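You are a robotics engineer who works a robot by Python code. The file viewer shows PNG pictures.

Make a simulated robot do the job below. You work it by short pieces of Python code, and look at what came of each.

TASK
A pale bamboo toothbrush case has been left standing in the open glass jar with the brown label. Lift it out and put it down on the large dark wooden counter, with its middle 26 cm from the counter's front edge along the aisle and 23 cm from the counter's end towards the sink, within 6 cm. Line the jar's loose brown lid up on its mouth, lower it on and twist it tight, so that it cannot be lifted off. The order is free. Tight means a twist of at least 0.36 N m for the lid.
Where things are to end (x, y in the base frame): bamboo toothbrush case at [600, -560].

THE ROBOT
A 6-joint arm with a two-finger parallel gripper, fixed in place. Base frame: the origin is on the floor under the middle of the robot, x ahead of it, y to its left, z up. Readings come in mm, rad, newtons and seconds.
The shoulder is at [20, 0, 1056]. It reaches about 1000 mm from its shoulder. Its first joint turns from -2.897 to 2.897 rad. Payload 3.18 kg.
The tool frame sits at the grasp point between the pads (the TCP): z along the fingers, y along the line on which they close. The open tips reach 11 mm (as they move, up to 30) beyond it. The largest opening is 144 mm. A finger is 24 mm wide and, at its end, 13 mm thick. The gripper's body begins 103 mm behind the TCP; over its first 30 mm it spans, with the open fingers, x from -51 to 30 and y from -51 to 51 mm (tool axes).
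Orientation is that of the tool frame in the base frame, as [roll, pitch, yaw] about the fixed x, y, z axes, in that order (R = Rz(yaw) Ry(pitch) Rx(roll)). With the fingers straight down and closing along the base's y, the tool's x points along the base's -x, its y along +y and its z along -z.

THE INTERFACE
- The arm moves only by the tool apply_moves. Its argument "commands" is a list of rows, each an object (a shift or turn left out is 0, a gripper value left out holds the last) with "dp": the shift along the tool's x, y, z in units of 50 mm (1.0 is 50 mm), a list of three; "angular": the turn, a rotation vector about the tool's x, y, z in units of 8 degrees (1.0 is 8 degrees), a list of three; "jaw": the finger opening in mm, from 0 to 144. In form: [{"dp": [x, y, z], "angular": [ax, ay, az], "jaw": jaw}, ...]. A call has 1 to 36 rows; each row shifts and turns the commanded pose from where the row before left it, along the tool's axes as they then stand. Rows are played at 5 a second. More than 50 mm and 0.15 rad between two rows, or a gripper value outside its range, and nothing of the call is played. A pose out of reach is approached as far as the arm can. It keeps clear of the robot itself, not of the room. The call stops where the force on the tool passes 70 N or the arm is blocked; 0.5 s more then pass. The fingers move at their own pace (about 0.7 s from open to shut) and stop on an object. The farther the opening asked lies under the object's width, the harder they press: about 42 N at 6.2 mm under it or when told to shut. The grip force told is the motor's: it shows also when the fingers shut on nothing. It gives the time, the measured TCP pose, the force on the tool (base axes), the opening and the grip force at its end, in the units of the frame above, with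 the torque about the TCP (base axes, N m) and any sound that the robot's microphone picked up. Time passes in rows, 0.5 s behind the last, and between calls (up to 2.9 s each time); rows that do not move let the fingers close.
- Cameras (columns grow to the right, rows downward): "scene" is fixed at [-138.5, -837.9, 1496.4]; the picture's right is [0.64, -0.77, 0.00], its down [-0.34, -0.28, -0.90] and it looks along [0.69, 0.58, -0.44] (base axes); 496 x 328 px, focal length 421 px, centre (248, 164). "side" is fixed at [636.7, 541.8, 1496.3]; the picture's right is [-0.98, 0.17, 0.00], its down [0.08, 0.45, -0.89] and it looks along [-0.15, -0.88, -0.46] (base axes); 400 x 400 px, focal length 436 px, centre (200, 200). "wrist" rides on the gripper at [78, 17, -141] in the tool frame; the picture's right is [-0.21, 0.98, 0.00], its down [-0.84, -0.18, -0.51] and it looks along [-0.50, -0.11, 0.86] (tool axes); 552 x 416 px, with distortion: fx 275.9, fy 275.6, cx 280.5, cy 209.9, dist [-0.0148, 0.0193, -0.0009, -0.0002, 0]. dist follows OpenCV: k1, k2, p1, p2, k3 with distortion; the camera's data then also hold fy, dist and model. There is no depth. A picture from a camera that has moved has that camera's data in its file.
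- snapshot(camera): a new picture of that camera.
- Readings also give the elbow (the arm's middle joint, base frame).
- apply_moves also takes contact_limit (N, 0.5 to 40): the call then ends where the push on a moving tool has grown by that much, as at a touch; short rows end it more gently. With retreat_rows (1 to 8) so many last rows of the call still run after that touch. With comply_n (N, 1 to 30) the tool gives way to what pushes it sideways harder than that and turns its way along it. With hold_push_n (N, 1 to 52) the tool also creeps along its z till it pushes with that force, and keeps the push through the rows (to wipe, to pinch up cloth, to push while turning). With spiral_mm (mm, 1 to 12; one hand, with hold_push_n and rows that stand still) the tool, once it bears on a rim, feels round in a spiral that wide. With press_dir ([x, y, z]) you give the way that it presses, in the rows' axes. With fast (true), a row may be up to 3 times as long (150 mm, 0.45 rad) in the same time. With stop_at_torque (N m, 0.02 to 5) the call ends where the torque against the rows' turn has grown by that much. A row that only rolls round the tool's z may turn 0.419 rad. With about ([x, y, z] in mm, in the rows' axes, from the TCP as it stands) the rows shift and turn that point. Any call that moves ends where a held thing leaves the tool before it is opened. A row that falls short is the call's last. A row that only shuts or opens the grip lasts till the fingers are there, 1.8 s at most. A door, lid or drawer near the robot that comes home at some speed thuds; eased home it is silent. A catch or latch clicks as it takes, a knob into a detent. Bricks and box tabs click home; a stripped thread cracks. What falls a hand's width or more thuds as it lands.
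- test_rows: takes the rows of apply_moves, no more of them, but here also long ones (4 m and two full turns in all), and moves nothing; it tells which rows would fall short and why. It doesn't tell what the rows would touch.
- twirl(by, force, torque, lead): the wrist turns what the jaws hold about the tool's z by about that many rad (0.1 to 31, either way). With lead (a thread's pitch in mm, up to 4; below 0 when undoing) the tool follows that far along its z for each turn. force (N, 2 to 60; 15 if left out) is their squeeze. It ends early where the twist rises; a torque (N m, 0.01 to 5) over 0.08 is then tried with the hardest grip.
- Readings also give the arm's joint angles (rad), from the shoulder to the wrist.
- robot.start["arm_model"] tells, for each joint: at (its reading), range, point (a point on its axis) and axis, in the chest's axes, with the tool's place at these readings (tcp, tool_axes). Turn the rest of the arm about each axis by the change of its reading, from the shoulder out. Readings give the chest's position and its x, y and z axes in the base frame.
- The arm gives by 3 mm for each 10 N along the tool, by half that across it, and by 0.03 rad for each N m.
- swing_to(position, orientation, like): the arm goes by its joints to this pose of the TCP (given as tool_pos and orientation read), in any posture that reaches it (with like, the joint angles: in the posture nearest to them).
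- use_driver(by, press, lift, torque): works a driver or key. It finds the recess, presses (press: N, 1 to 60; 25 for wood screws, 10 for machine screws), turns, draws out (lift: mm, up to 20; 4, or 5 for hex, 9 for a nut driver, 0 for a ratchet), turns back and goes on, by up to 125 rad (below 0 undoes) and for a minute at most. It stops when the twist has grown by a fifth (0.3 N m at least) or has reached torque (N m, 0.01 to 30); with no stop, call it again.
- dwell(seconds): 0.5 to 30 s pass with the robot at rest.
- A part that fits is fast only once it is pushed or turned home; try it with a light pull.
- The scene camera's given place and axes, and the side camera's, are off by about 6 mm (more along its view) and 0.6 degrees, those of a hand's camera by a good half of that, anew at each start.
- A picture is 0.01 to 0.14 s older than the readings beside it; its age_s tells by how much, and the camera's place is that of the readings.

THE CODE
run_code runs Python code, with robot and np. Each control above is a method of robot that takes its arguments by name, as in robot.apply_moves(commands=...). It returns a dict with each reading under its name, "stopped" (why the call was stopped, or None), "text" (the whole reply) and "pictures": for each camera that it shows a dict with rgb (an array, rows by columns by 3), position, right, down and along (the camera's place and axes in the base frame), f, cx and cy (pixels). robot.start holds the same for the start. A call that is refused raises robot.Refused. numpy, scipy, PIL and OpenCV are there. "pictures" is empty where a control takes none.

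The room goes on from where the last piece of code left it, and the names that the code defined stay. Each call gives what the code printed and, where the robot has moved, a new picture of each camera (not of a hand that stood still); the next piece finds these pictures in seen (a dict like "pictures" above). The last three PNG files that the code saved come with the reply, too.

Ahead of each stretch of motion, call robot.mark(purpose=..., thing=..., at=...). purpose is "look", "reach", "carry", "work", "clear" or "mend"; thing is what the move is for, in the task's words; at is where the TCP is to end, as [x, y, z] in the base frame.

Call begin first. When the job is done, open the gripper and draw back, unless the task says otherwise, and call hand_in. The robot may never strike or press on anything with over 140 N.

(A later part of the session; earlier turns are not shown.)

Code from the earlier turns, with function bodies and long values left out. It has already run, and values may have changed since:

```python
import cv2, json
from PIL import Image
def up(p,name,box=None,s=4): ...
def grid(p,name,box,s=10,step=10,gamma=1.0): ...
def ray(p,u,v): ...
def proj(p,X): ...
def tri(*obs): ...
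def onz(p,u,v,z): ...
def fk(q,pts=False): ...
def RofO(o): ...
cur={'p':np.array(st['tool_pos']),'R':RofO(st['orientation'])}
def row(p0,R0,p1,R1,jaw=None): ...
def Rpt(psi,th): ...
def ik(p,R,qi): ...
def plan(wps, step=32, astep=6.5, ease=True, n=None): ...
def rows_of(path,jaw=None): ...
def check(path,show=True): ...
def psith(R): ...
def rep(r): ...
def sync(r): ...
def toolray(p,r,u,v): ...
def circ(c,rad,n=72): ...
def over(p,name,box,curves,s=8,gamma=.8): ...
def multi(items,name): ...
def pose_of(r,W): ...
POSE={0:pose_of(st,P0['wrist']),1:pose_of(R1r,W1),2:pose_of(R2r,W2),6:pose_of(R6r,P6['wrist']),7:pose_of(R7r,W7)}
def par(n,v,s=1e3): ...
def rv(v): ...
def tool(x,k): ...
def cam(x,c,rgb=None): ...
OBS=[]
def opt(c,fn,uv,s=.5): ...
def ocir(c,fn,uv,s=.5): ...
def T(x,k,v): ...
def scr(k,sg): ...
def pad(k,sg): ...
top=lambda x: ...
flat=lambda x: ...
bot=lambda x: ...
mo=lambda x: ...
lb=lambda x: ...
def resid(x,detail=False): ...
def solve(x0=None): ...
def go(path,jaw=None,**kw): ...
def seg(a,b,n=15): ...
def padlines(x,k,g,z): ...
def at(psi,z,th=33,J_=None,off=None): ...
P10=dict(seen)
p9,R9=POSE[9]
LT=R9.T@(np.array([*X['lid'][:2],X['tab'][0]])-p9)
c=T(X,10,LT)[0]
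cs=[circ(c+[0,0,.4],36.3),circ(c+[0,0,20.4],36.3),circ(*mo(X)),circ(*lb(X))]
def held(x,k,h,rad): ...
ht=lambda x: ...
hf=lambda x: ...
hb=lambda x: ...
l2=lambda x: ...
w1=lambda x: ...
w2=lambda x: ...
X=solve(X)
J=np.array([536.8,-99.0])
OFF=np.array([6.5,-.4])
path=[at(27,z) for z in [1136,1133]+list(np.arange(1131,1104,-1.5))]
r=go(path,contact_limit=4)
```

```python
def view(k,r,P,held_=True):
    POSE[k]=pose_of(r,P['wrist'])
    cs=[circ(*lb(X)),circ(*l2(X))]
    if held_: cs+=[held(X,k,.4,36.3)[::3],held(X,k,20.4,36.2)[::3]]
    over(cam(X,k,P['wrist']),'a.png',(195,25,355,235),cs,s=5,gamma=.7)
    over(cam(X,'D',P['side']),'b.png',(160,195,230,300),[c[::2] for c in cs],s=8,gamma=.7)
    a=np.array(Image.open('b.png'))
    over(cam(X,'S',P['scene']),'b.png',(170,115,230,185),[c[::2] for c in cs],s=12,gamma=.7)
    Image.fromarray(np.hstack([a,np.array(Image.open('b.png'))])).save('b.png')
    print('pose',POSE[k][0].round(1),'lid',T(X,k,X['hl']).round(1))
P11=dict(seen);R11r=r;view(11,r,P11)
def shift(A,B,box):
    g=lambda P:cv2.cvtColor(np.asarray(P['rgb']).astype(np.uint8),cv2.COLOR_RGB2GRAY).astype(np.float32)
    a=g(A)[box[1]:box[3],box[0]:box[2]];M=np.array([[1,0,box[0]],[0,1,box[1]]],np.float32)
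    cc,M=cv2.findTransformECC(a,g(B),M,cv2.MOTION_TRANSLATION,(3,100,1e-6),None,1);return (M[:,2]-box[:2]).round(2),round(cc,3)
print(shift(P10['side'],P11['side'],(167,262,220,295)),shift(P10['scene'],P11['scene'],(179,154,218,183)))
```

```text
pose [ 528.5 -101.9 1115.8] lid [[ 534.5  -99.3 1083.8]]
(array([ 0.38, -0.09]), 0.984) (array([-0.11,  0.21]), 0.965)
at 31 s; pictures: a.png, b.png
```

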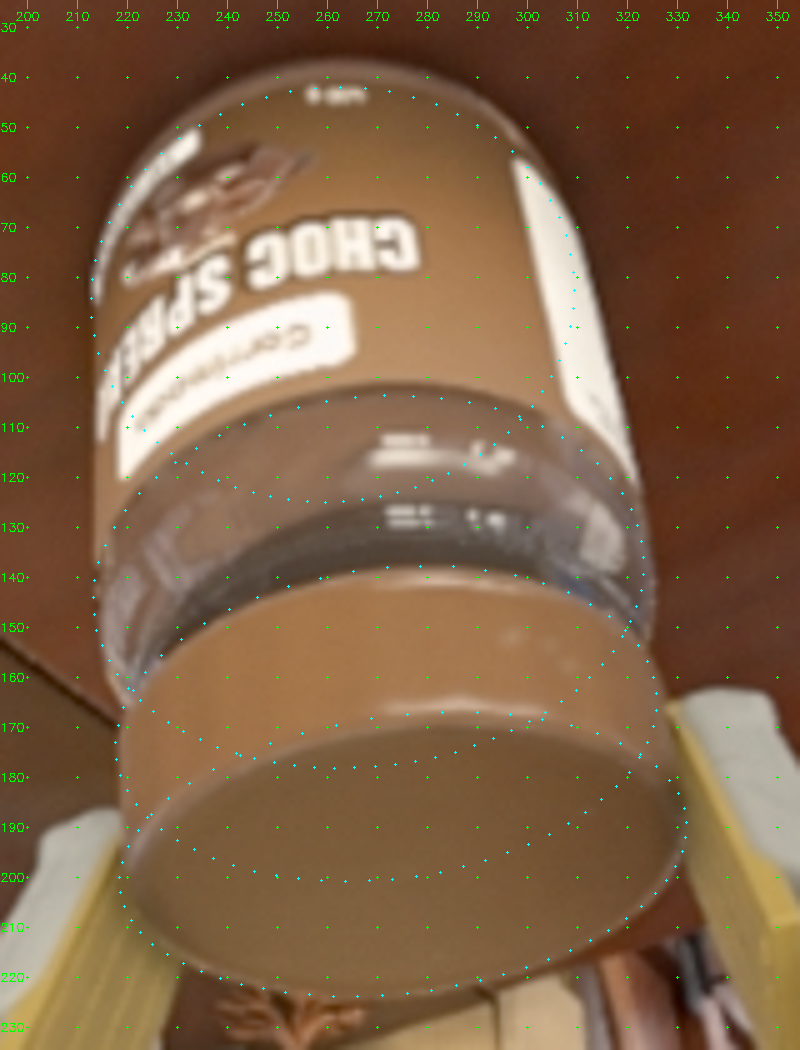

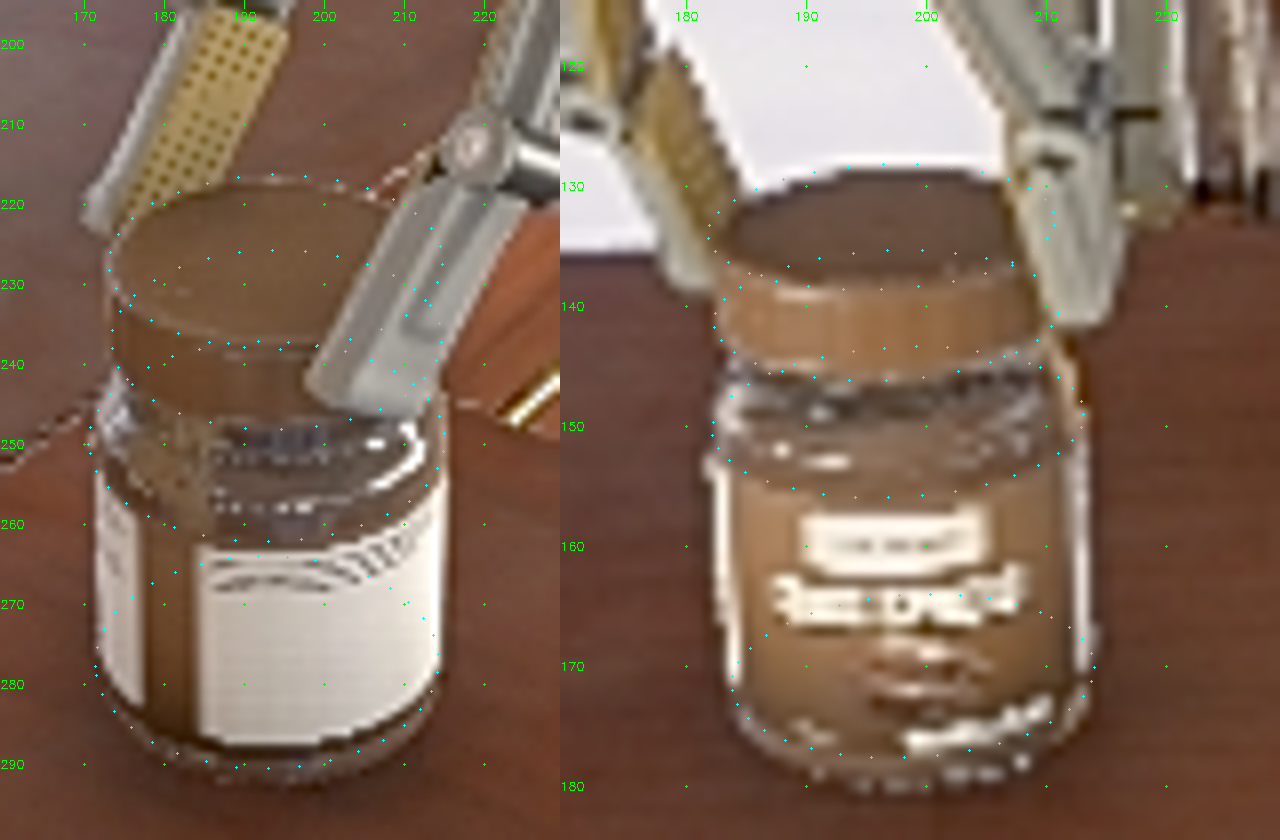

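```python
def atp(psi,z,F):
    # commanded pose that presses straight down with about F newtons
    return at(psi,z-.255*F,off=OFF-[.068*F,0])
robot.mark(purpose='work',thing="jar's brown lid",at=at(-52,1115)[:3].round().tolist())
z0=1115.6
ps=np.r_[27,24,np.linspace(17,-48,10),-52]
path=[atp(p,z0-(27-p)/360*3,12) for p in ps]
check(path,False)
r=go(path,stop_at_torque=.5)
r2=robot.dwell(seconds=.5);rep(r2);print(cur['w'])
```

```text
t 34.8 stop None pos [532.0, -93.3, 1114.7] psi/th/roll [-51.69  33.17   0.12] F [-1.7, 1.7, 8.3] T [0.04, 0.07, 0.06] w 72.1 g 37.7 q [-0.051, 0.155, 0.0, 1.833, -0.613, 0.888, 1.285]
t 35.3 stop None pos [532.0, -93.3, 1114.7] psi/th/roll [-51.84  33.23   0.08] F [-2.0, 0.4, 7.4] T [0.01, 0.07, 0.1] w 72.1 g 37.5 q [-0.051, 0.157, 0.0, 1.833, -0.614, 0.89, 1.286]
[ 533.61578448  -94.27468229 1111.88166667  -52.           33.        ]
at 35 s; pictures: scene, wrist, side
```

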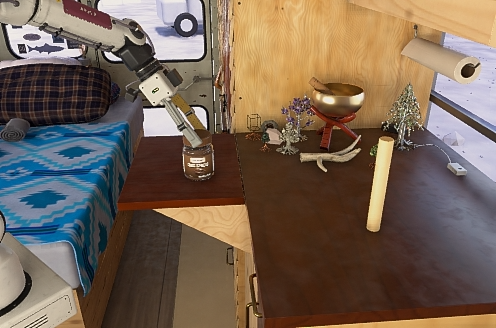

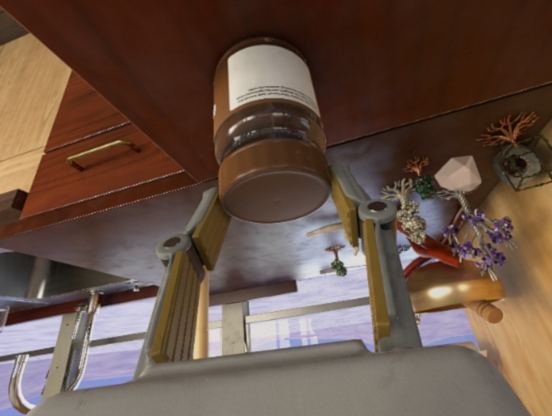

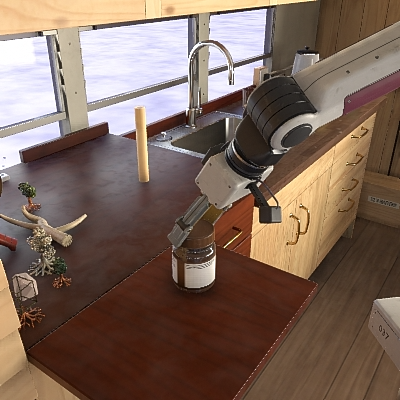

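```python
P12=dict(seen)
def jarshift(P): print('jar shift',shift(P10['side'],P['side'],(167,262,220,295)),shift(P10['scene'],P['scene'],(179,154,218,183)))
jarshift(P12)
def regrip(z,psi1=29):
    p0=cur['w'][3];n=int(np.ceil((psi1-p0-8)/8.3))
    ps=np.r_[p0,np.linspace(p0+4,psi1-4,n+1),psi1]
    path=[at(p,z) for p in ps];check(path,False)
    rows=rows_of(path);rows=rows[:1]+[{'jaw':86}]+rows[1:]+[{'jaw':55}]
    r=robot.apply_moves(commands=rows);rep(r);assert not r['stopped']
    w=path[-1];cur['p']=w[:3].copy();cur['R']=Rpt(w[3],w[4]);cur['w']=w
    return r
def stroke(z,F,tq,psi1=-52,step=7.5):
    p0=cur['w'][3];n=int(np.ceil((p0-psi1-7)/step))
    ps=np.r_[p0,np.linspace(p0-3,psi1+4,n+1),psi1]
    path=[atp(p,z-(p0-p)/360*3,F) for p in ps];check(path,False)
    return go(path,stop_at_torque=tq)
r=regrip(1114.8)
r=stroke(1114.8,18,.5)
print(r['text'])
```

```text
jar shift (array([ 0.39, -0.03]), 0.988) (array([-0.28,  0.22]), 0.956)
t 39.5 stop None pos [529.7, -102.1, 1116.1] psi/th/roll [28.79 33.4   0.08] F [0.3, -1.5, 0.4] T [0.0, -0.01, -0.01] w 72.5 g 41.8 q [0.424, 0.147, 0.0, 1.843, 0.613, 0.873, -1.26]
t 42.9 stop None pos [532.5, -93.4, 1115.6] psi/th/roll [-51.84  33.35   0.08] F [2.1, 2.0, 8.3] T [-0.14, -0.07, 0.1] w 72.0 g 42.2 q [-0.052, 0.159, 0.0, 1.831, -0.618, 0.89, 1.292]
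clock: 42.9
tool_pos: [532.5, -93.4, 1115.6]
orientation: [3.14, 0.582, 2.236]
wrist_force: [2.1, 2.0, 8.3]
ft_torque: [-0.14, -0.07, 0.1]
width: 72.0
gripper_force: 42.2
joint angles: [-0.052, 0.159, 0.0, 1.831, -0.618, 0.89, 1.292]
elbow: [119.4, 7.2, 1437.4]
joints allow a turn about the tool's z of: [1.571, -4.189]
chest position: [-0.4, -0.1, 1055.7]
chest axes: [[1.0, 0.0, 0.0001], [0.0, 1.0, -0.0001], [-0.0001, 0.0001, 1.0]]
at 43 s; pictures: scene, wrist, side
```

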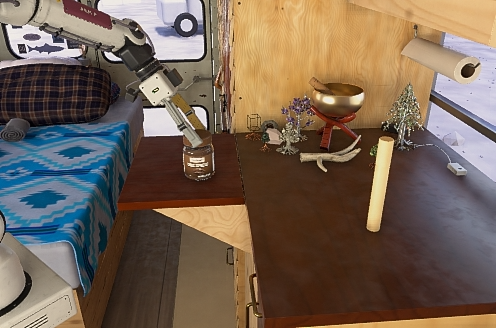

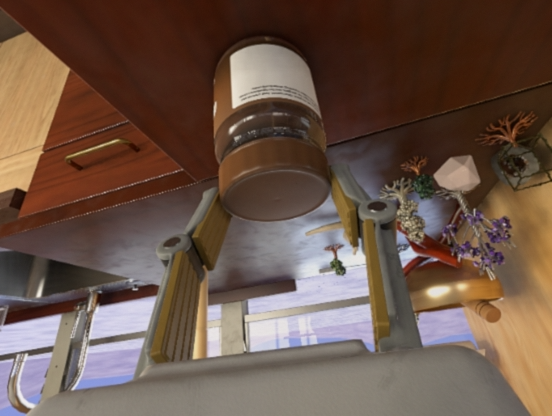

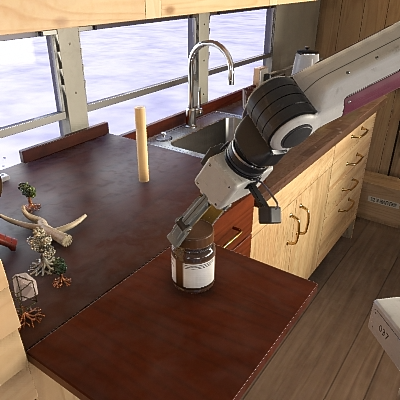

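```python
P13=dict(seen);R13r=r;jarshift(P13);view(13,r,P13)
multi([(P12['wrist'],(200,25,345,235),4),(P13['wrist'],(200,25,345,235),4)],'c.png')
Image.open('a.png').save('a.png');Image.open('b.png').save('b.png')
```

```text
jar shift (array([-0.47,  0.09]), 0.978) (array([-0.24,  0.03]), 0.954)
pose [ 532.4  -93.7 1115.2] lid [[ 536.2  -99.2 1083.2]]
at 43 s; pictures: c.png, a.png, b.png
```

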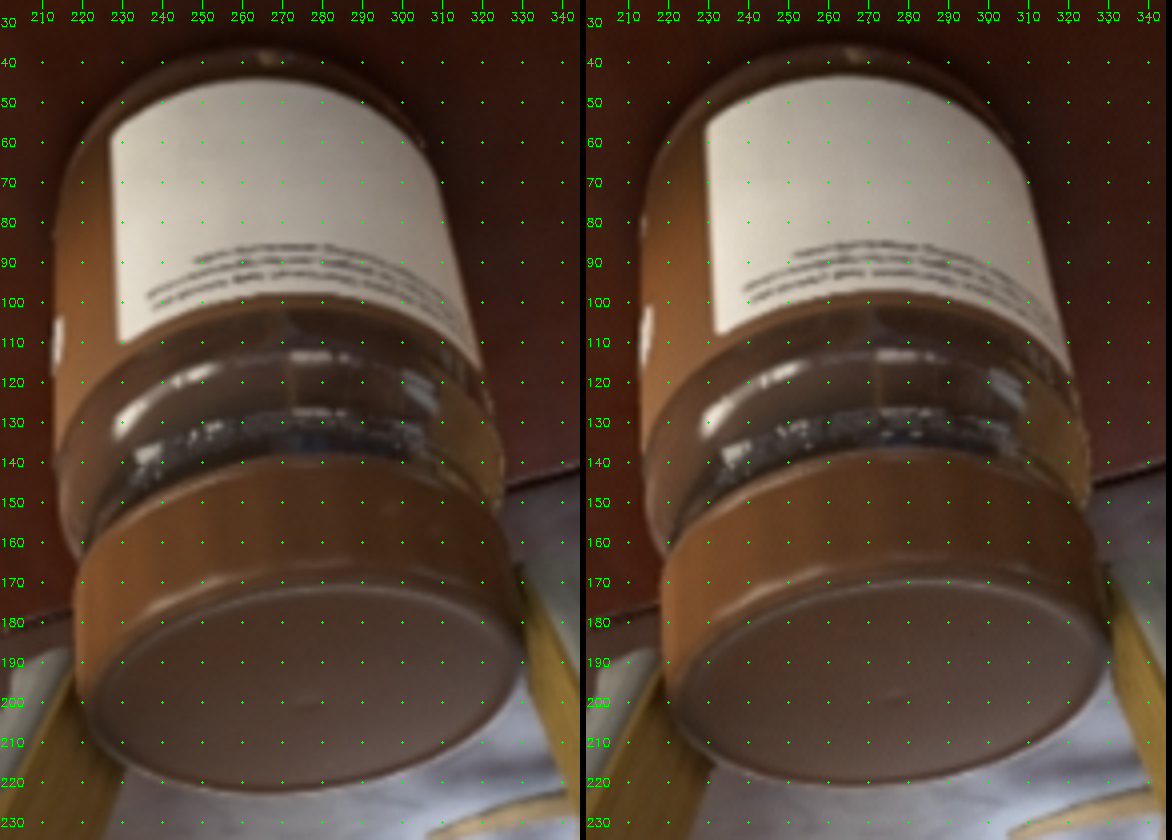

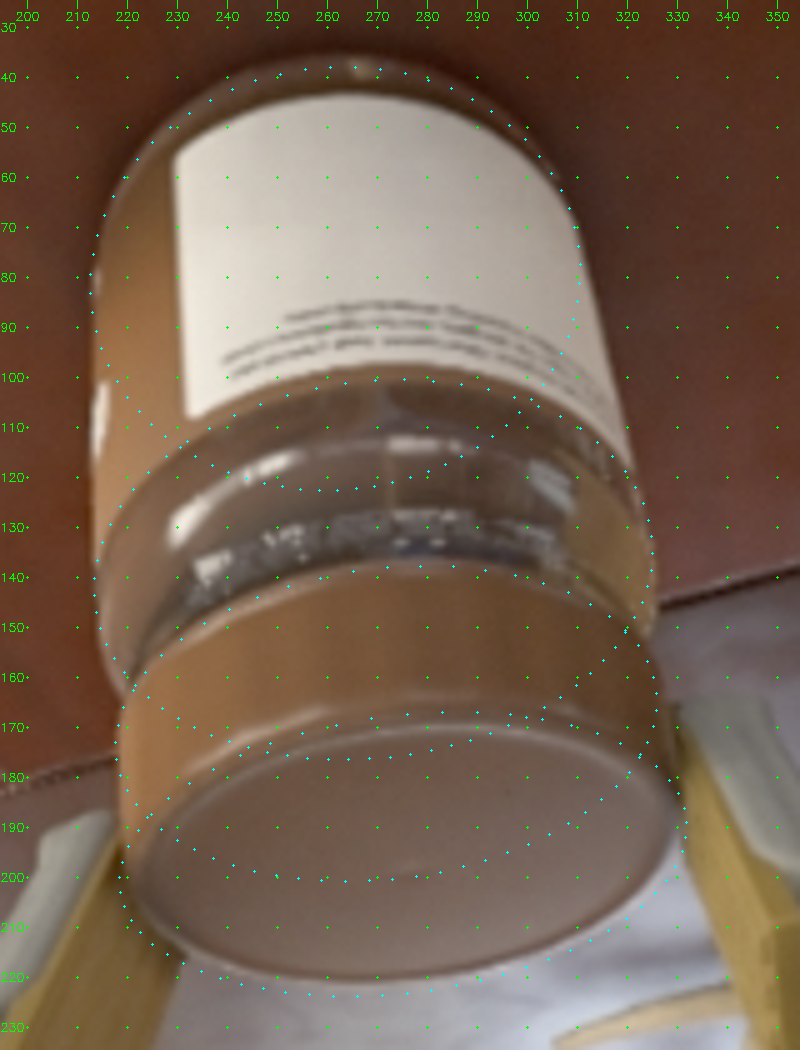

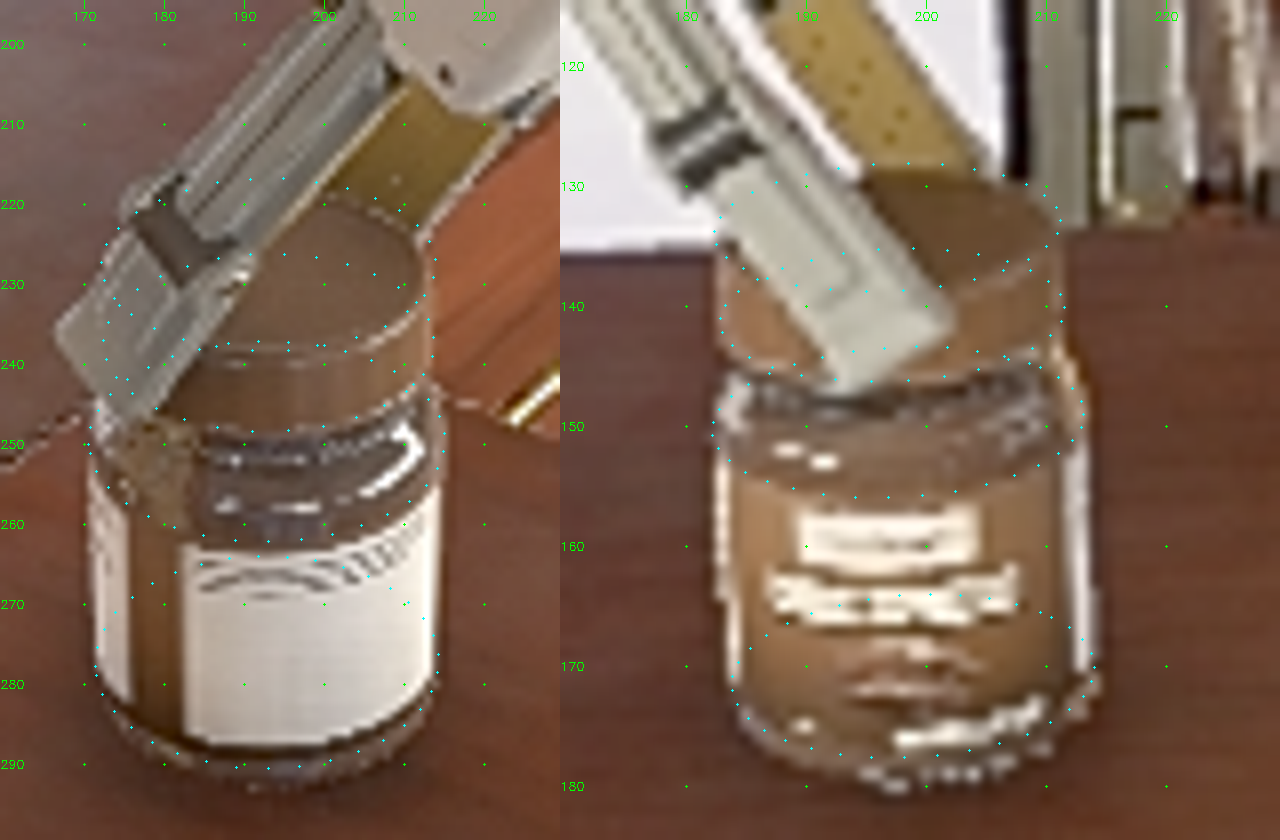

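```python
r=regrip(1112.6)
PD=[.36,0,.933]
def stroke2(F,tq,psi1=-52,step=6,pre=4):
    p0=cur['w'][3];z=cur['w'][2];n=int(np.ceil((p0-psi1-5)/step))
    ps=np.r_[[p0]*pre,np.linspace(p0-2.5,psi1+2.5,n+1),psi1]
    path=[at(p,z) for p in ps];check(path,False)
    return go(path,stop_at_torque=tq,hold_push_n=F,press_dir=PD)
zreg=r['tool_pos'][2]
assert abs(zreg-1114)<3
r=stroke2(30,.48)
print(r['text'])
```

```text
t 47.0 stop None pos [531.5, -102.4, 1114.1] psi/th/roll [28.9  33.12  0.08] F [2.0, -1.9, -0.4] T [0.0, -0.03, -0.03] w 72.9 g 41.6 q [0.422, 0.152, 0.0, 1.843, 0.609, 0.871, -1.26]
t 51.4 stop None pos [533.6, -93.0, 1112.2] psi/th/roll [-51.69  33.98   0.12] F [-8.4, -2.4, 31.2] T [-0.3, -0.04, 0.05] w 72.9 g 42.5 q [-0.058, 0.161, 0.0, 1.841, -0.634, 0.88, 1.309]
clock: 51.4
tool_pos: [533.6, -93.0, 1112.2]
orientation: [3.139, 0.593, 2.238]
wrist_force: [-8.4, -2.4, 31.2]
ft_torque: [-0.3, -0.04, 0.05]
width: 72.9
gripper_force: 42.5
joint angles: [-0.058, 0.161, 0.0, 1.841, -0.634, 0.88, 1.309]
elbow: [121.7, 7.8, 1437.1]
joints allow a turn about the tool's z of: [1.571, -4.189]
chest position: [-0.6, 0.3, 1055.1]
chest axes: [[1.0, 0.0, 0.0006], [0.0, 1.0, 0.0], [-0.0006, 0.0, 1.0]]
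at 51 s; pictures: scene, wrist, side
```

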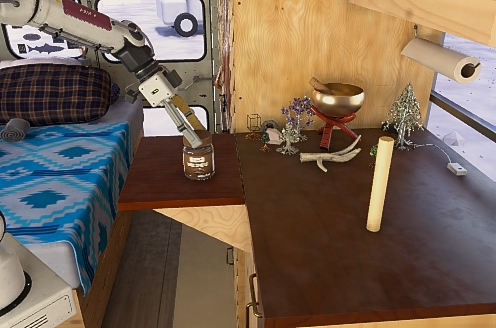

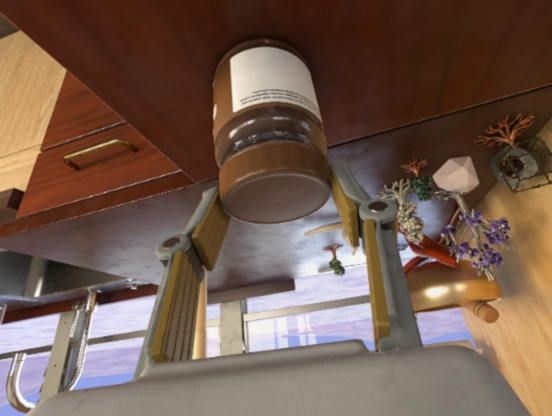

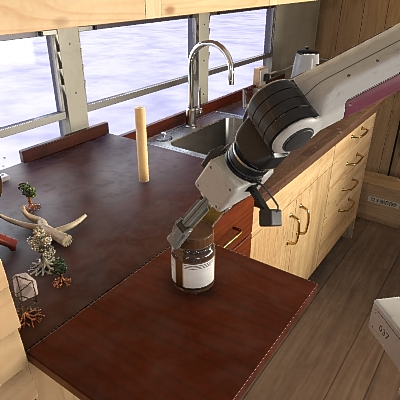

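```python
P14=dict(seen);R14r=r;jarshift(P14)
def axis_tq(r):
    d=(np.array(r['tool_pos'][:2])-J)/1000;F=r['wrist_force'];return round(r['ft_torque'][2]+d[0]*F[1]-d[1]*F[0],3)
r=robot.apply_moves(commands=[{}]*3,hold_push_n=2,press_dir=PD);rep(r);print(cur['w'])
```

```text
jar shift (array([-0.65,  0.23]), 0.963) (array([-0.36, -0.19]), 0.922)
t 52.1 stop None pos [532.7, -90.9, 1112.5] psi/th/roll [-52.    33.58  -0.17] F [1.1, -4.8, 5.2] T [-0.32, -0.1, -0.04] w 72.9 g 41.8 q [-0.059, 0.162, 0.0, 1.834, -0.628, 0.892, 1.307]
[ 533.11340471  -93.63166551 1112.6         -52.           33.        ]
at 52 s; pictures: scene, wrist, side
```

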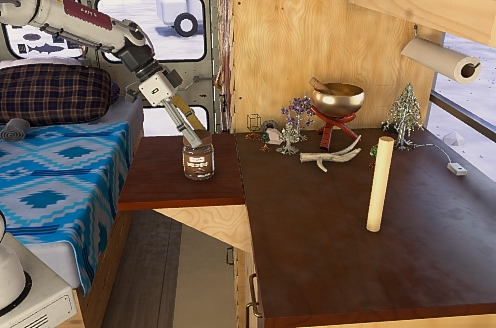

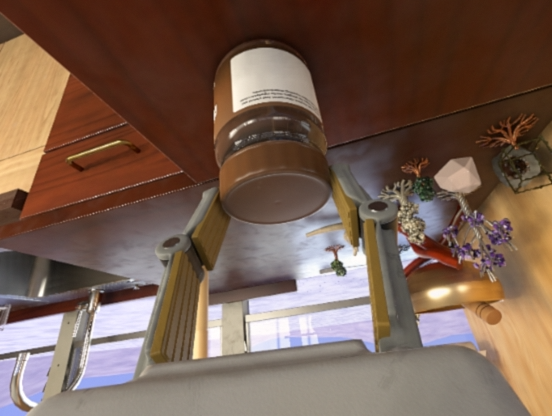

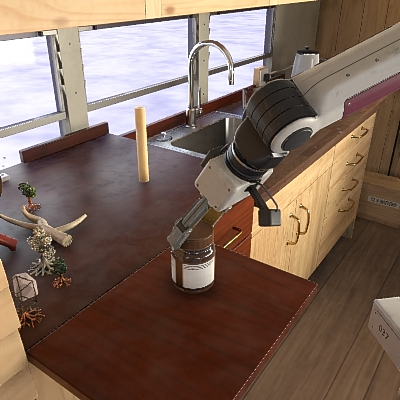

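```python
cur['p']=np.array([532.9,-90.6,1111.3]);cur['w'][:3]=cur['p']
def swing(z,psi1=29):
    p0=cur['w'][3];n=int(np.ceil((psi1-p0-8)/8.3))
    ps=np.r_[p0,np.linspace(p0+4,psi1-4,n+1),psi1]
    path=[at(p,z) for p in ps];check(path,False)
    rows=rows_of(path);rows=rows[:1]+[{'jaw':86}]+rows[1:]
    r=robot.apply_moves(commands=rows);rep(r);assert not r['stopped']
    w=path[-1];cur['p']=w[:3].copy();cur['R']=Rpt(w[3],w[4]);cur['w']=w
    return r
r=swing(1112.3);print(cur['w'])
```

```text
t 55.7 stop None pos [531.4, -100.1, 1113.7] psi/th/roll [29.15 33.52  0.27] F [0.6, 0.3, -0.2] T [0.01, -0.04, 0.02] w 85.7 g 0.0 q [0.422, 0.155, 0.0, 1.843, 0.618, 0.871, -1.269]
[ 530.92104806 -101.80141465 1112.3          29.           33.        ]
at 56 s; pictures: scene, wrist, side
```

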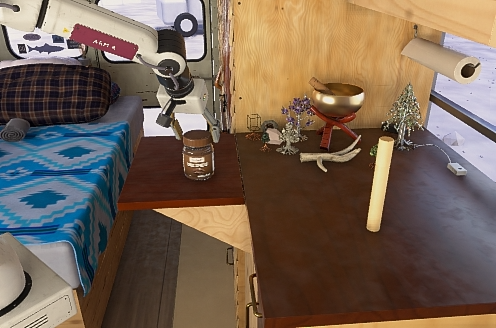

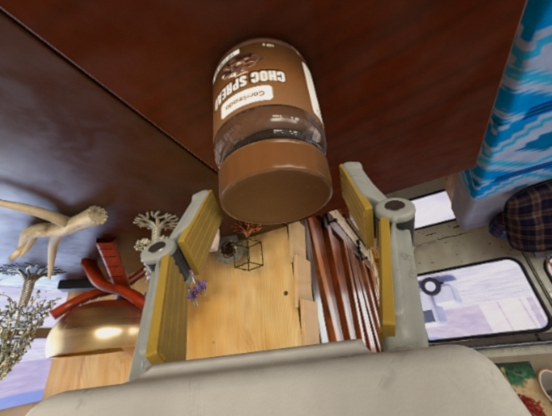

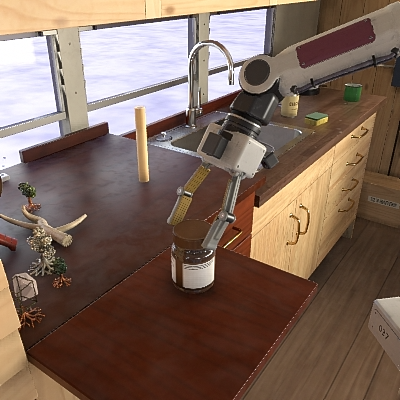

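```python
P15=dict(seen);R15r=r;jarshift(P15);view(15,r,P15)
```

```text
jar shift (array([-0.59,  0.38]), 0.957) (array([-0.43, -0.11]), 0.925)
pose [ 531.1 -100.4 1113.2] lid [[ 537.1  -97.4 1081.2]]
at 56 s; pictures: a.png, b.png
```

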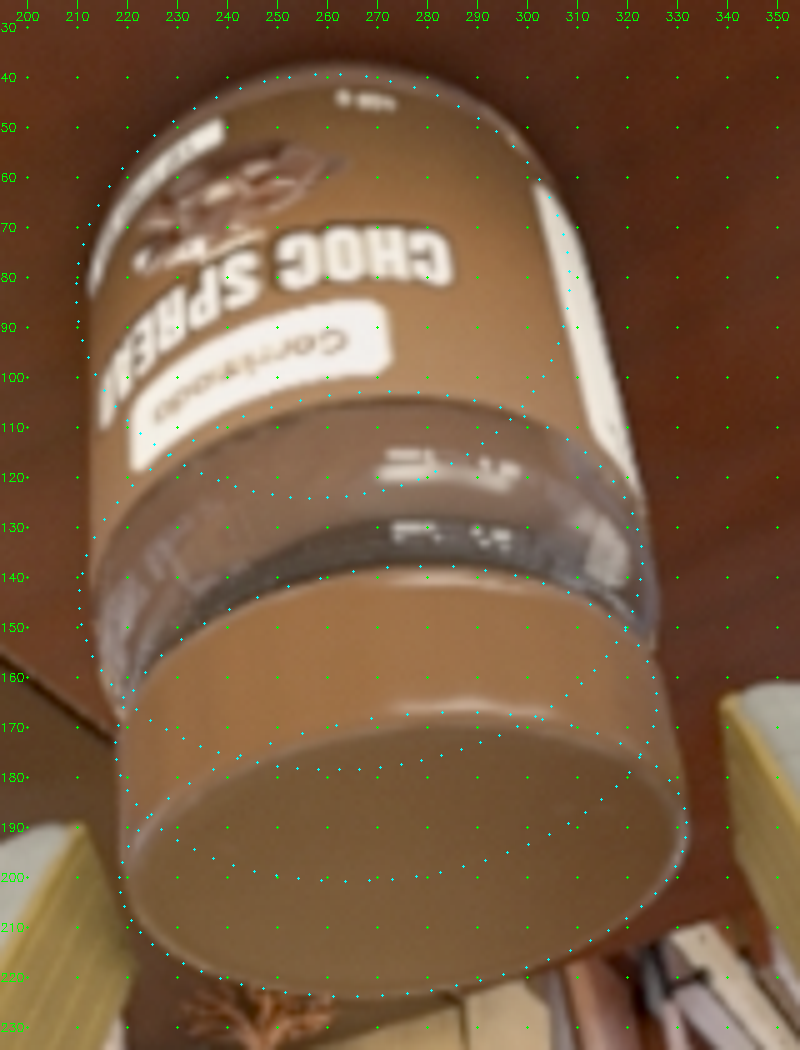

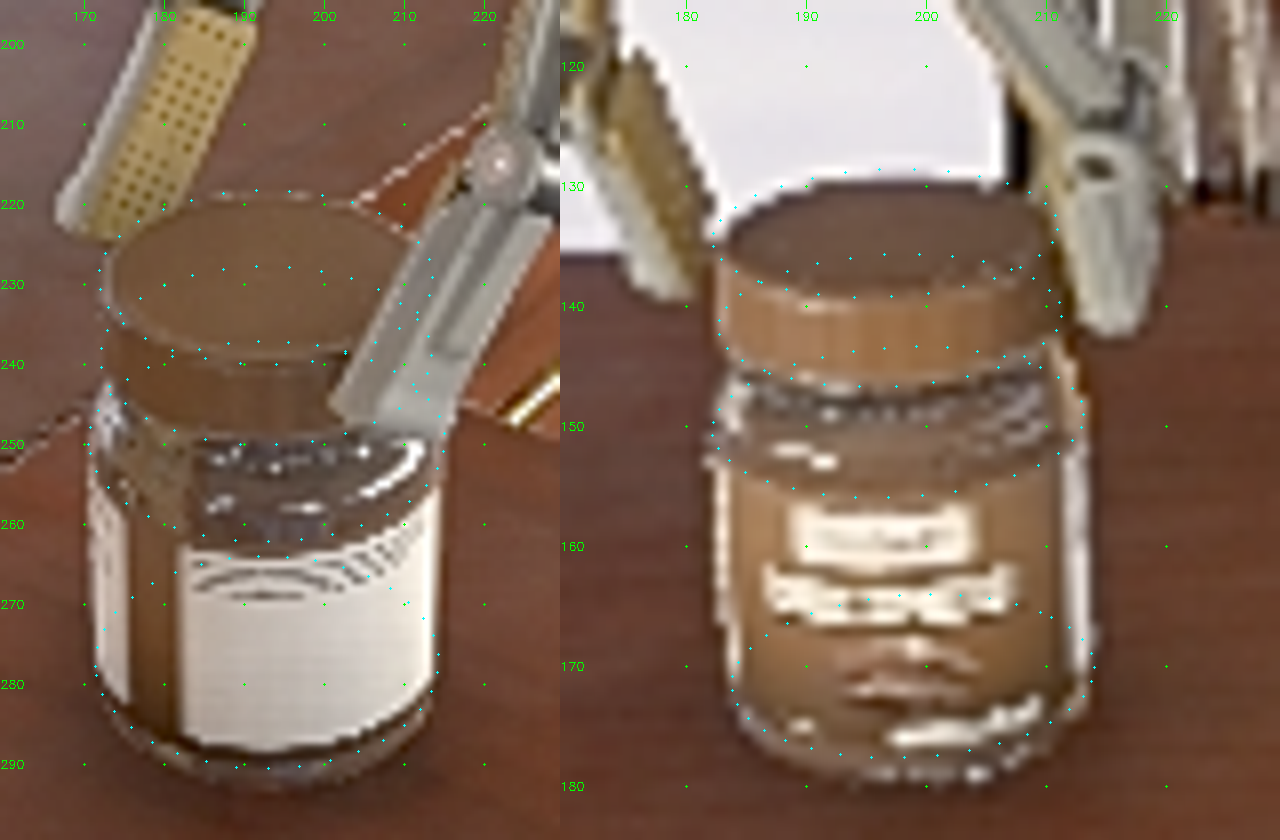

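```python
PV=[float(np.sin(np.radians(33))),0,float(np.cos(np.radians(33)))]
def stroke3(F,tq,psi1=-52,step=4.5):
    p0=cur['w'][3];z=cur['w'][2];n=int(np.ceil((p0-psi1-4)/step))
    ps=np.r_[[p0]*4,np.linspace(p0-2,psi1+2,n+1),psi1];fr=[.5,.8]+[1]*len(ps)
    path=[at(p,z,off=OFF-[.055*F*f,0]) for p,f in zip(ps,fr)];check(path,False)
    return go(path,stop_at_torque=tq,hold_push_n=F,press_dir=PV)
r=robot.apply_moves(commands=[{'jaw':55}]);rep(r)
r=stroke3(35,.48);print(r['text'],axis_tq(r),cur['w'])
```

```text
t 56.5 stop None pos [531.4, -100.2, 1113.9] psi/th/roll [29.15 33.52  0.27] F [-0.6, -0.2, 1.4] T [-0.03, 0.01, 0.03] w 73.3 g 41.8 q [0.422, 0.155, 0.0, 1.843, 0.618, 0.871, -1.269]
t 61.5 stop stopped in row 15: the torque grew by the amount asked; the commanded pose is now the measured one pos [535.0, -95.6, 1111.9] psi/th/roll [-11.91  34.89   0.31] F [-0.6, -0.3, 1.7] T [0.05, -0.01, -0.06] w 73.3 g 41.8 q [0.178, 0.038, 0.0, 2.002, -0.024, 0.492, 0.049]
clock: 61.5
tool_pos: [535.0, -95.6, 1111.9]
orientation: [3.135, 0.609, 2.93]
wrist_force: [-0.6, -0.3, 1.7]
ft_torque: [0.05, -0.01, -0.06]
width: 73.3
gripper_force: 41.8
joint angles: [0.178, 0.038, 0.0, 2.002, -0.024, 0.492, 0.049]
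elbow: [74.4, -8.3, 1449.4]
joints allow a turn about the tool's z of: [2.967, -2.967]
chest position: [0.2, -0.7, 1057.1]
chest axes: [[1.0, 0.0, 0.0], [0.0, 1.0, 0.0], [0.0, 0.0, 1.0]]
stopped in row 15: the torque grew by the amount asked; the commanded pose is now the measured one -0.057 [ 532.40792348  -97.66231914 1112.3         -11.94252874   33.        ]
at 62 s; pictures: scene, wrist, side
```

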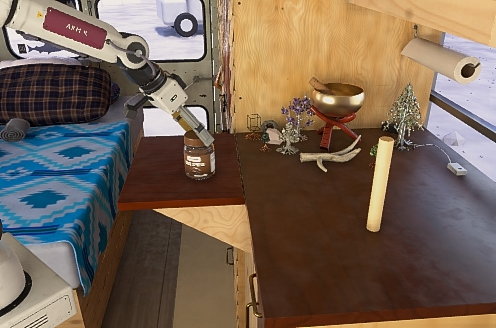

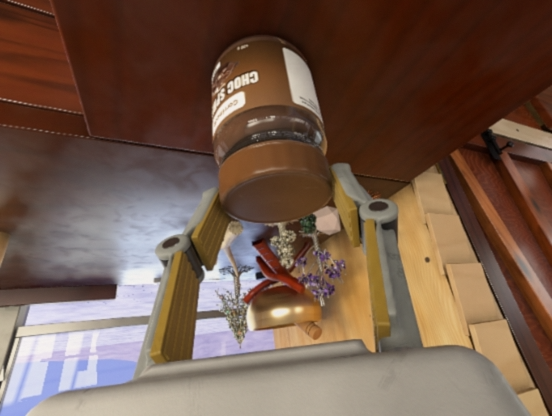

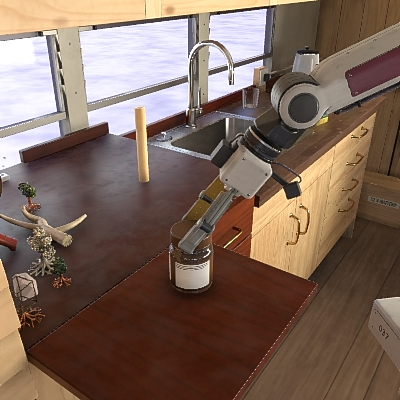

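```python
P16=dict(seen);R16r=r;view(16,r,P16)
def unwrap(P,k=None,c='D',j=None):
    p=cam(X,c if k is None else k);j=X['jar'] if j is None else j
    a=np.radians(np.arange(0,360,.5));zs=np.arange(1110,985,-.5)
    A,Z=np.meshgrid(a,zs);pts=np.c_[j[0]+39.6*np.cos(A.ravel()),j[1]+39.6*np.sin(A.ravel()),Z.ravel()]
    uv=proj(p,pts).reshape(*A.shape,2).astype(np.float32)
    im=cv2.remap(np.asarray(P['rgb']).astype(np.uint8),uv[...,0],uv[...,1],cv2.INTER_CUBIC)
    d=p['position'][:2]-j;d/=np.linalg.norm(d);im[:,np.cos(a)*d[0]+np.sin(a)*d[1]<.25]=0
    return im[90:]
ims=[np.maximum(unwrap(P10['side']),unwrap(P10['wrist'],10)),np.maximum(unwrap(P15['side'],j=np.array([537.3,-97.3])),unwrap(P15['wrist'],15,j=np.array([537.3,-97.3]))),np.maximum(unwrap(P16['side'],j=np.array([541,-96.5])),unwrap(P16['wrist'],16,j=np.array([541,-96.5])))]
im=cv2.resize(np.vstack(ims),None,fx=2,fy=2)
for a in range(0,360,10): cv2.putText(im,str(a),(a*4,12),0,.35,(0,255,0));cv2.line(im,(a*4,0),(a*4,20),(0,255,0))
Image.fromarray(im).save('c.png')
```

```text
pose [ 534.8  -95.5 1112.3] lid [[ 542.2  -97.3 1080.5]]
at 62 s; pictures: a.png, b.png, c.png
```

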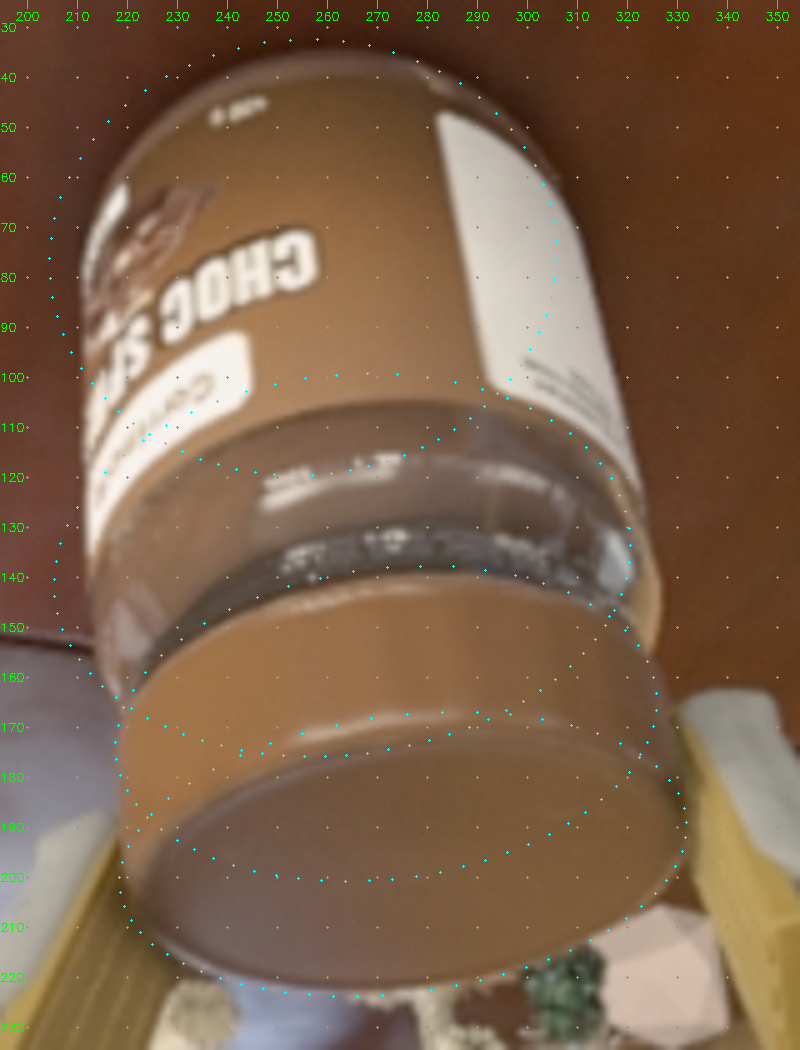

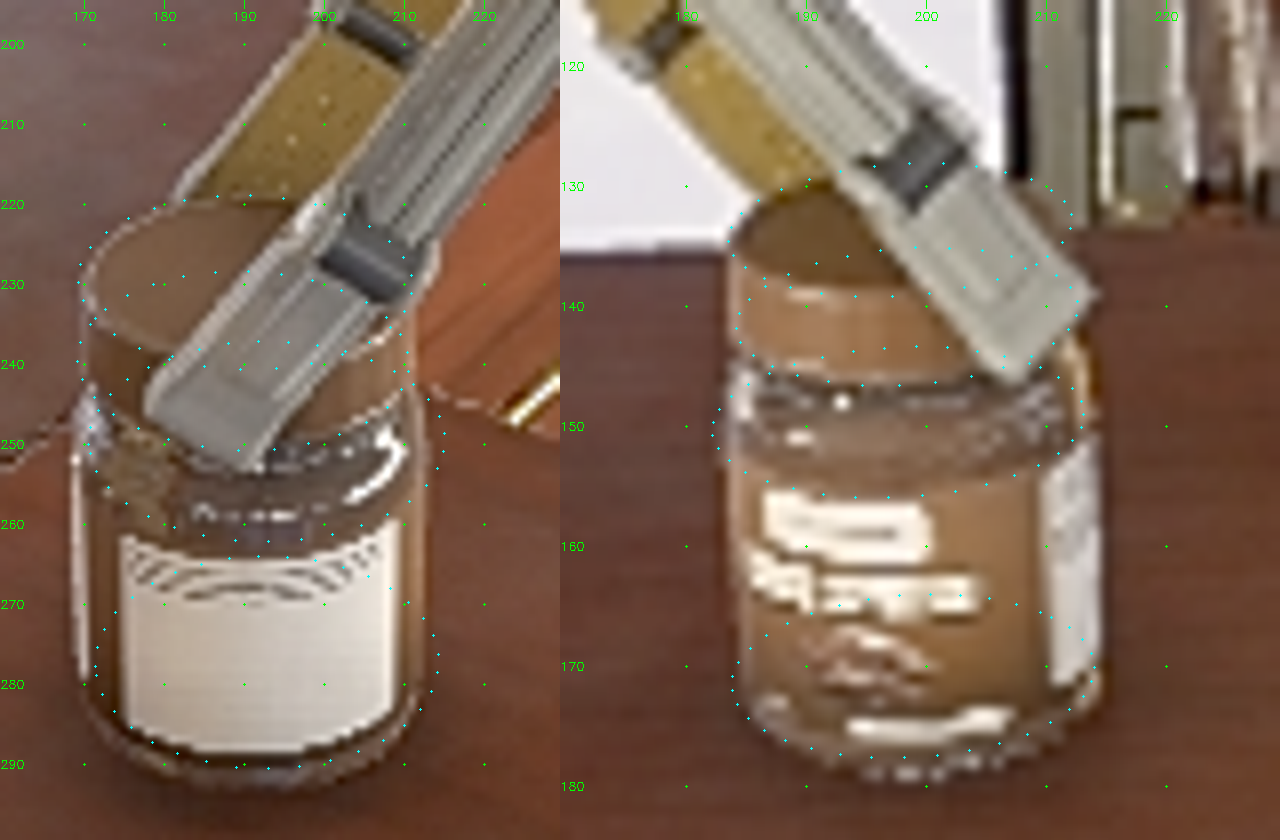

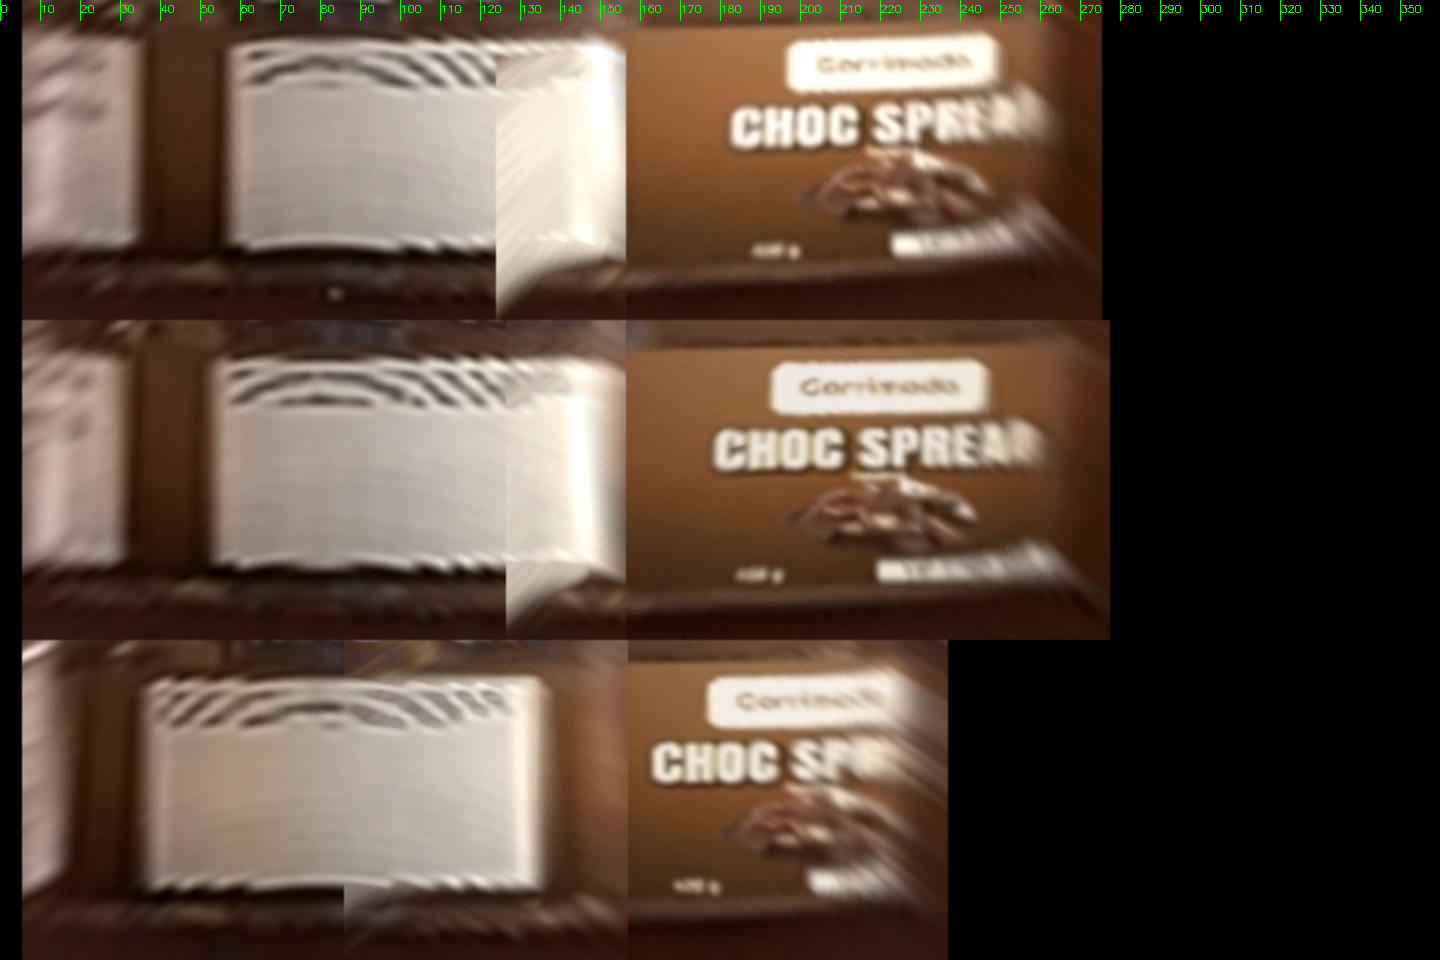

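```python
sync(r);J=np.array([541.4,-96.9]);OFF=np.array([6.6,0])
F=45;p0=cur['w'][3];z=cur['w'][2]
ps=[p0]*4+[p0-1.25*i for i in range(1,7)];fr=[.5,.8]+[1]*10
path=[at(p,z,th=34.9-1.2*f,off=OFF-[.045*F*f,0]) for p,f in zip(ps,fr)];path+=[path[-1]]*2
PV=[float(np.sin(np.radians(34))),0,float(np.cos(np.radians(34)))]
robot.mark(purpose='work',thing="jar's brown lid",at=path[-1][:3].round().tolist())
r=go(path,hold_push_n=F,press_dir=PV,stop_at_torque=.8);print(r['text'],axis_tq(r))
```

```text
t 64.4 stop None pos [538.4, -94.7, 1102.0] psi/th/roll [-18.54  35.24  -0.17] F [-4.4, 1.1, 42.9] T [-0.22, 0.0, 0.14] w 72.5 g 41.8 q [0.122, 0.061, 0.0, 2.007, -0.255, 0.482, 0.391]
clock: 64.4
tool_pos: [538.4, -94.7, 1102.0]
orientation: [-3.138, 0.615, 2.82]
wrist_force: [-4.4, 1.1, 42.9]
mean force: [-4.31, 0.1, 39.82]
ft_torque: [-0.22, 0.0, 0.14]
width: 72.5
gripper_force: 41.8
joint angles: [0.122, 0.061, 0.0, 2.007, -0.255, 0.482, 0.391]
elbow: [81.8, -8.2, 1448.3]
joints allow a turn about the tool's z of: [2.618, -3.316]
chest position: [-1.9, 0.1, 1055.9]
chest axes: [[1.0, 0.0, 0.0007], [0.0, 1.0, -0.0001], [-0.0007, 0.0001, 1.0]] 0.146
at 64 s; pictures: scene, wrist, side
```

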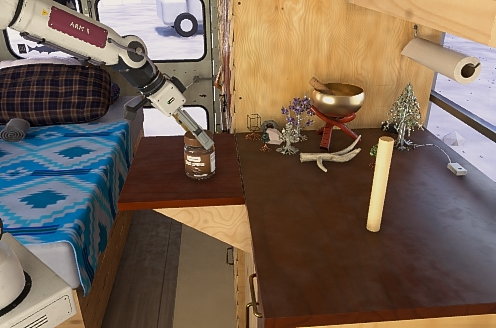

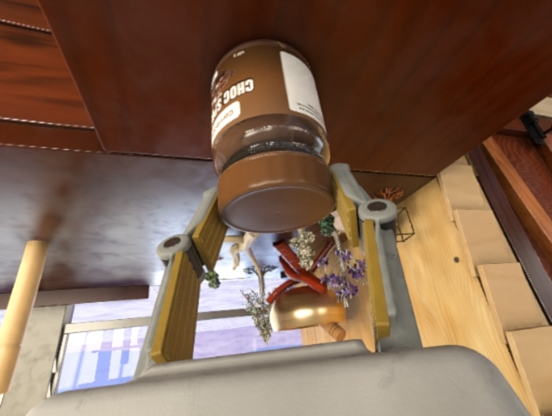

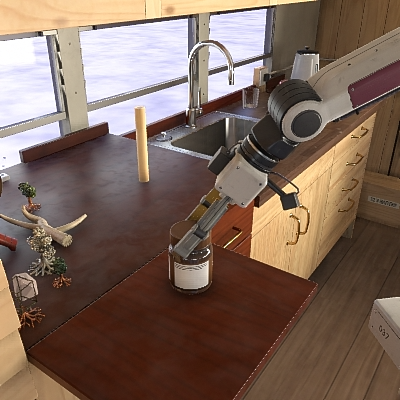

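```python
P17=dict(seen);R17r=r;POSE[17]=pose_of(r,P17['wrist'])
robot.mark(purpose='mend',thing="jar's brown lid",at=[536,-95,1111])
w=cur['w'];path=[at(w[3],w[2],th=33.7,off=OFF-[k,0]) for k in(1,.5,.3,.3)]
r=go(path,hold_push_n=2,press_dir=PV)
```

```text
t 65.5 stop None pos [535.5, -93.9, 1103.0] psi/th/roll [-18.74  34.55  -0.12] F [2.7, -0.6, 4.1] T [-0.2, -0.33, 0.08] w 72.5 g 41.3 q [0.124, 0.061, 0.0, 2.002, -0.243, 0.497, 0.38]
at 66 s; pictures: scene, wrist, side
```

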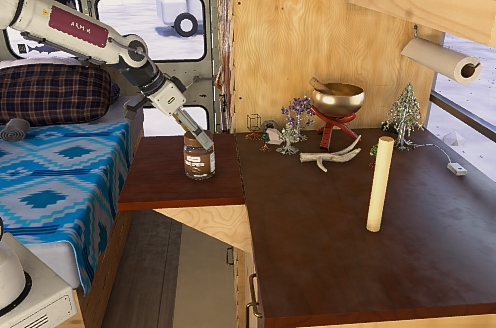

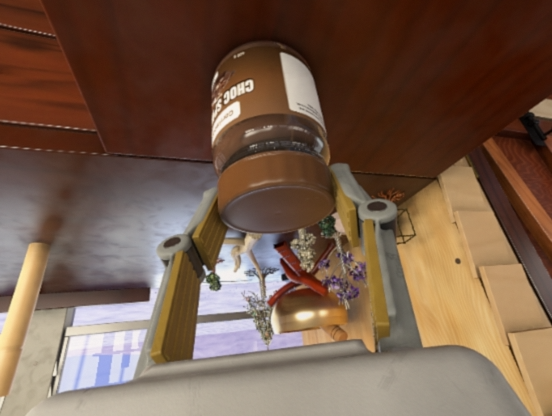

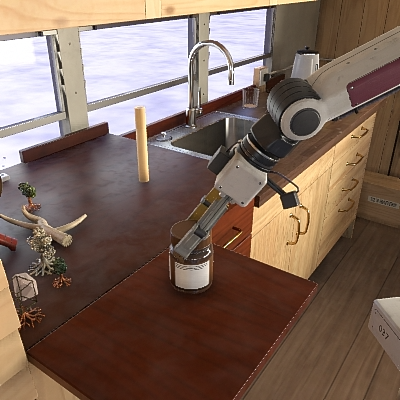

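```python
P18=dict(seen);R18r=r;view(18,r,P18)
def strip(items):
    ims=[np.maximum(unwrap(P['side'],j=np.array(j)),unwrap(P['wrist'],k,j=np.array(j))) for P,k,j in items]
    im=cv2.resize(np.vstack(ims),None,fx=2,fy=2)
    for a in range(0,360,10): cv2.putText(im,str(a),(a*4,12),0,.35,(0,255,0));cv2.line(im,(a*4,0),(a*4,20),(0,255,0))
    Image.fromarray(im).save('c.png')
strip([(P10,10,X['jar']),(P16,16,(541,-96.5)),(P18,18,(541.5,-96.5))])
```

```text
pose [ 535.8  -94.6 1102.7] lid [[ 542.6  -97.4 1070.8]]
at 66 s; pictures: a.png, b.png, c.png
```

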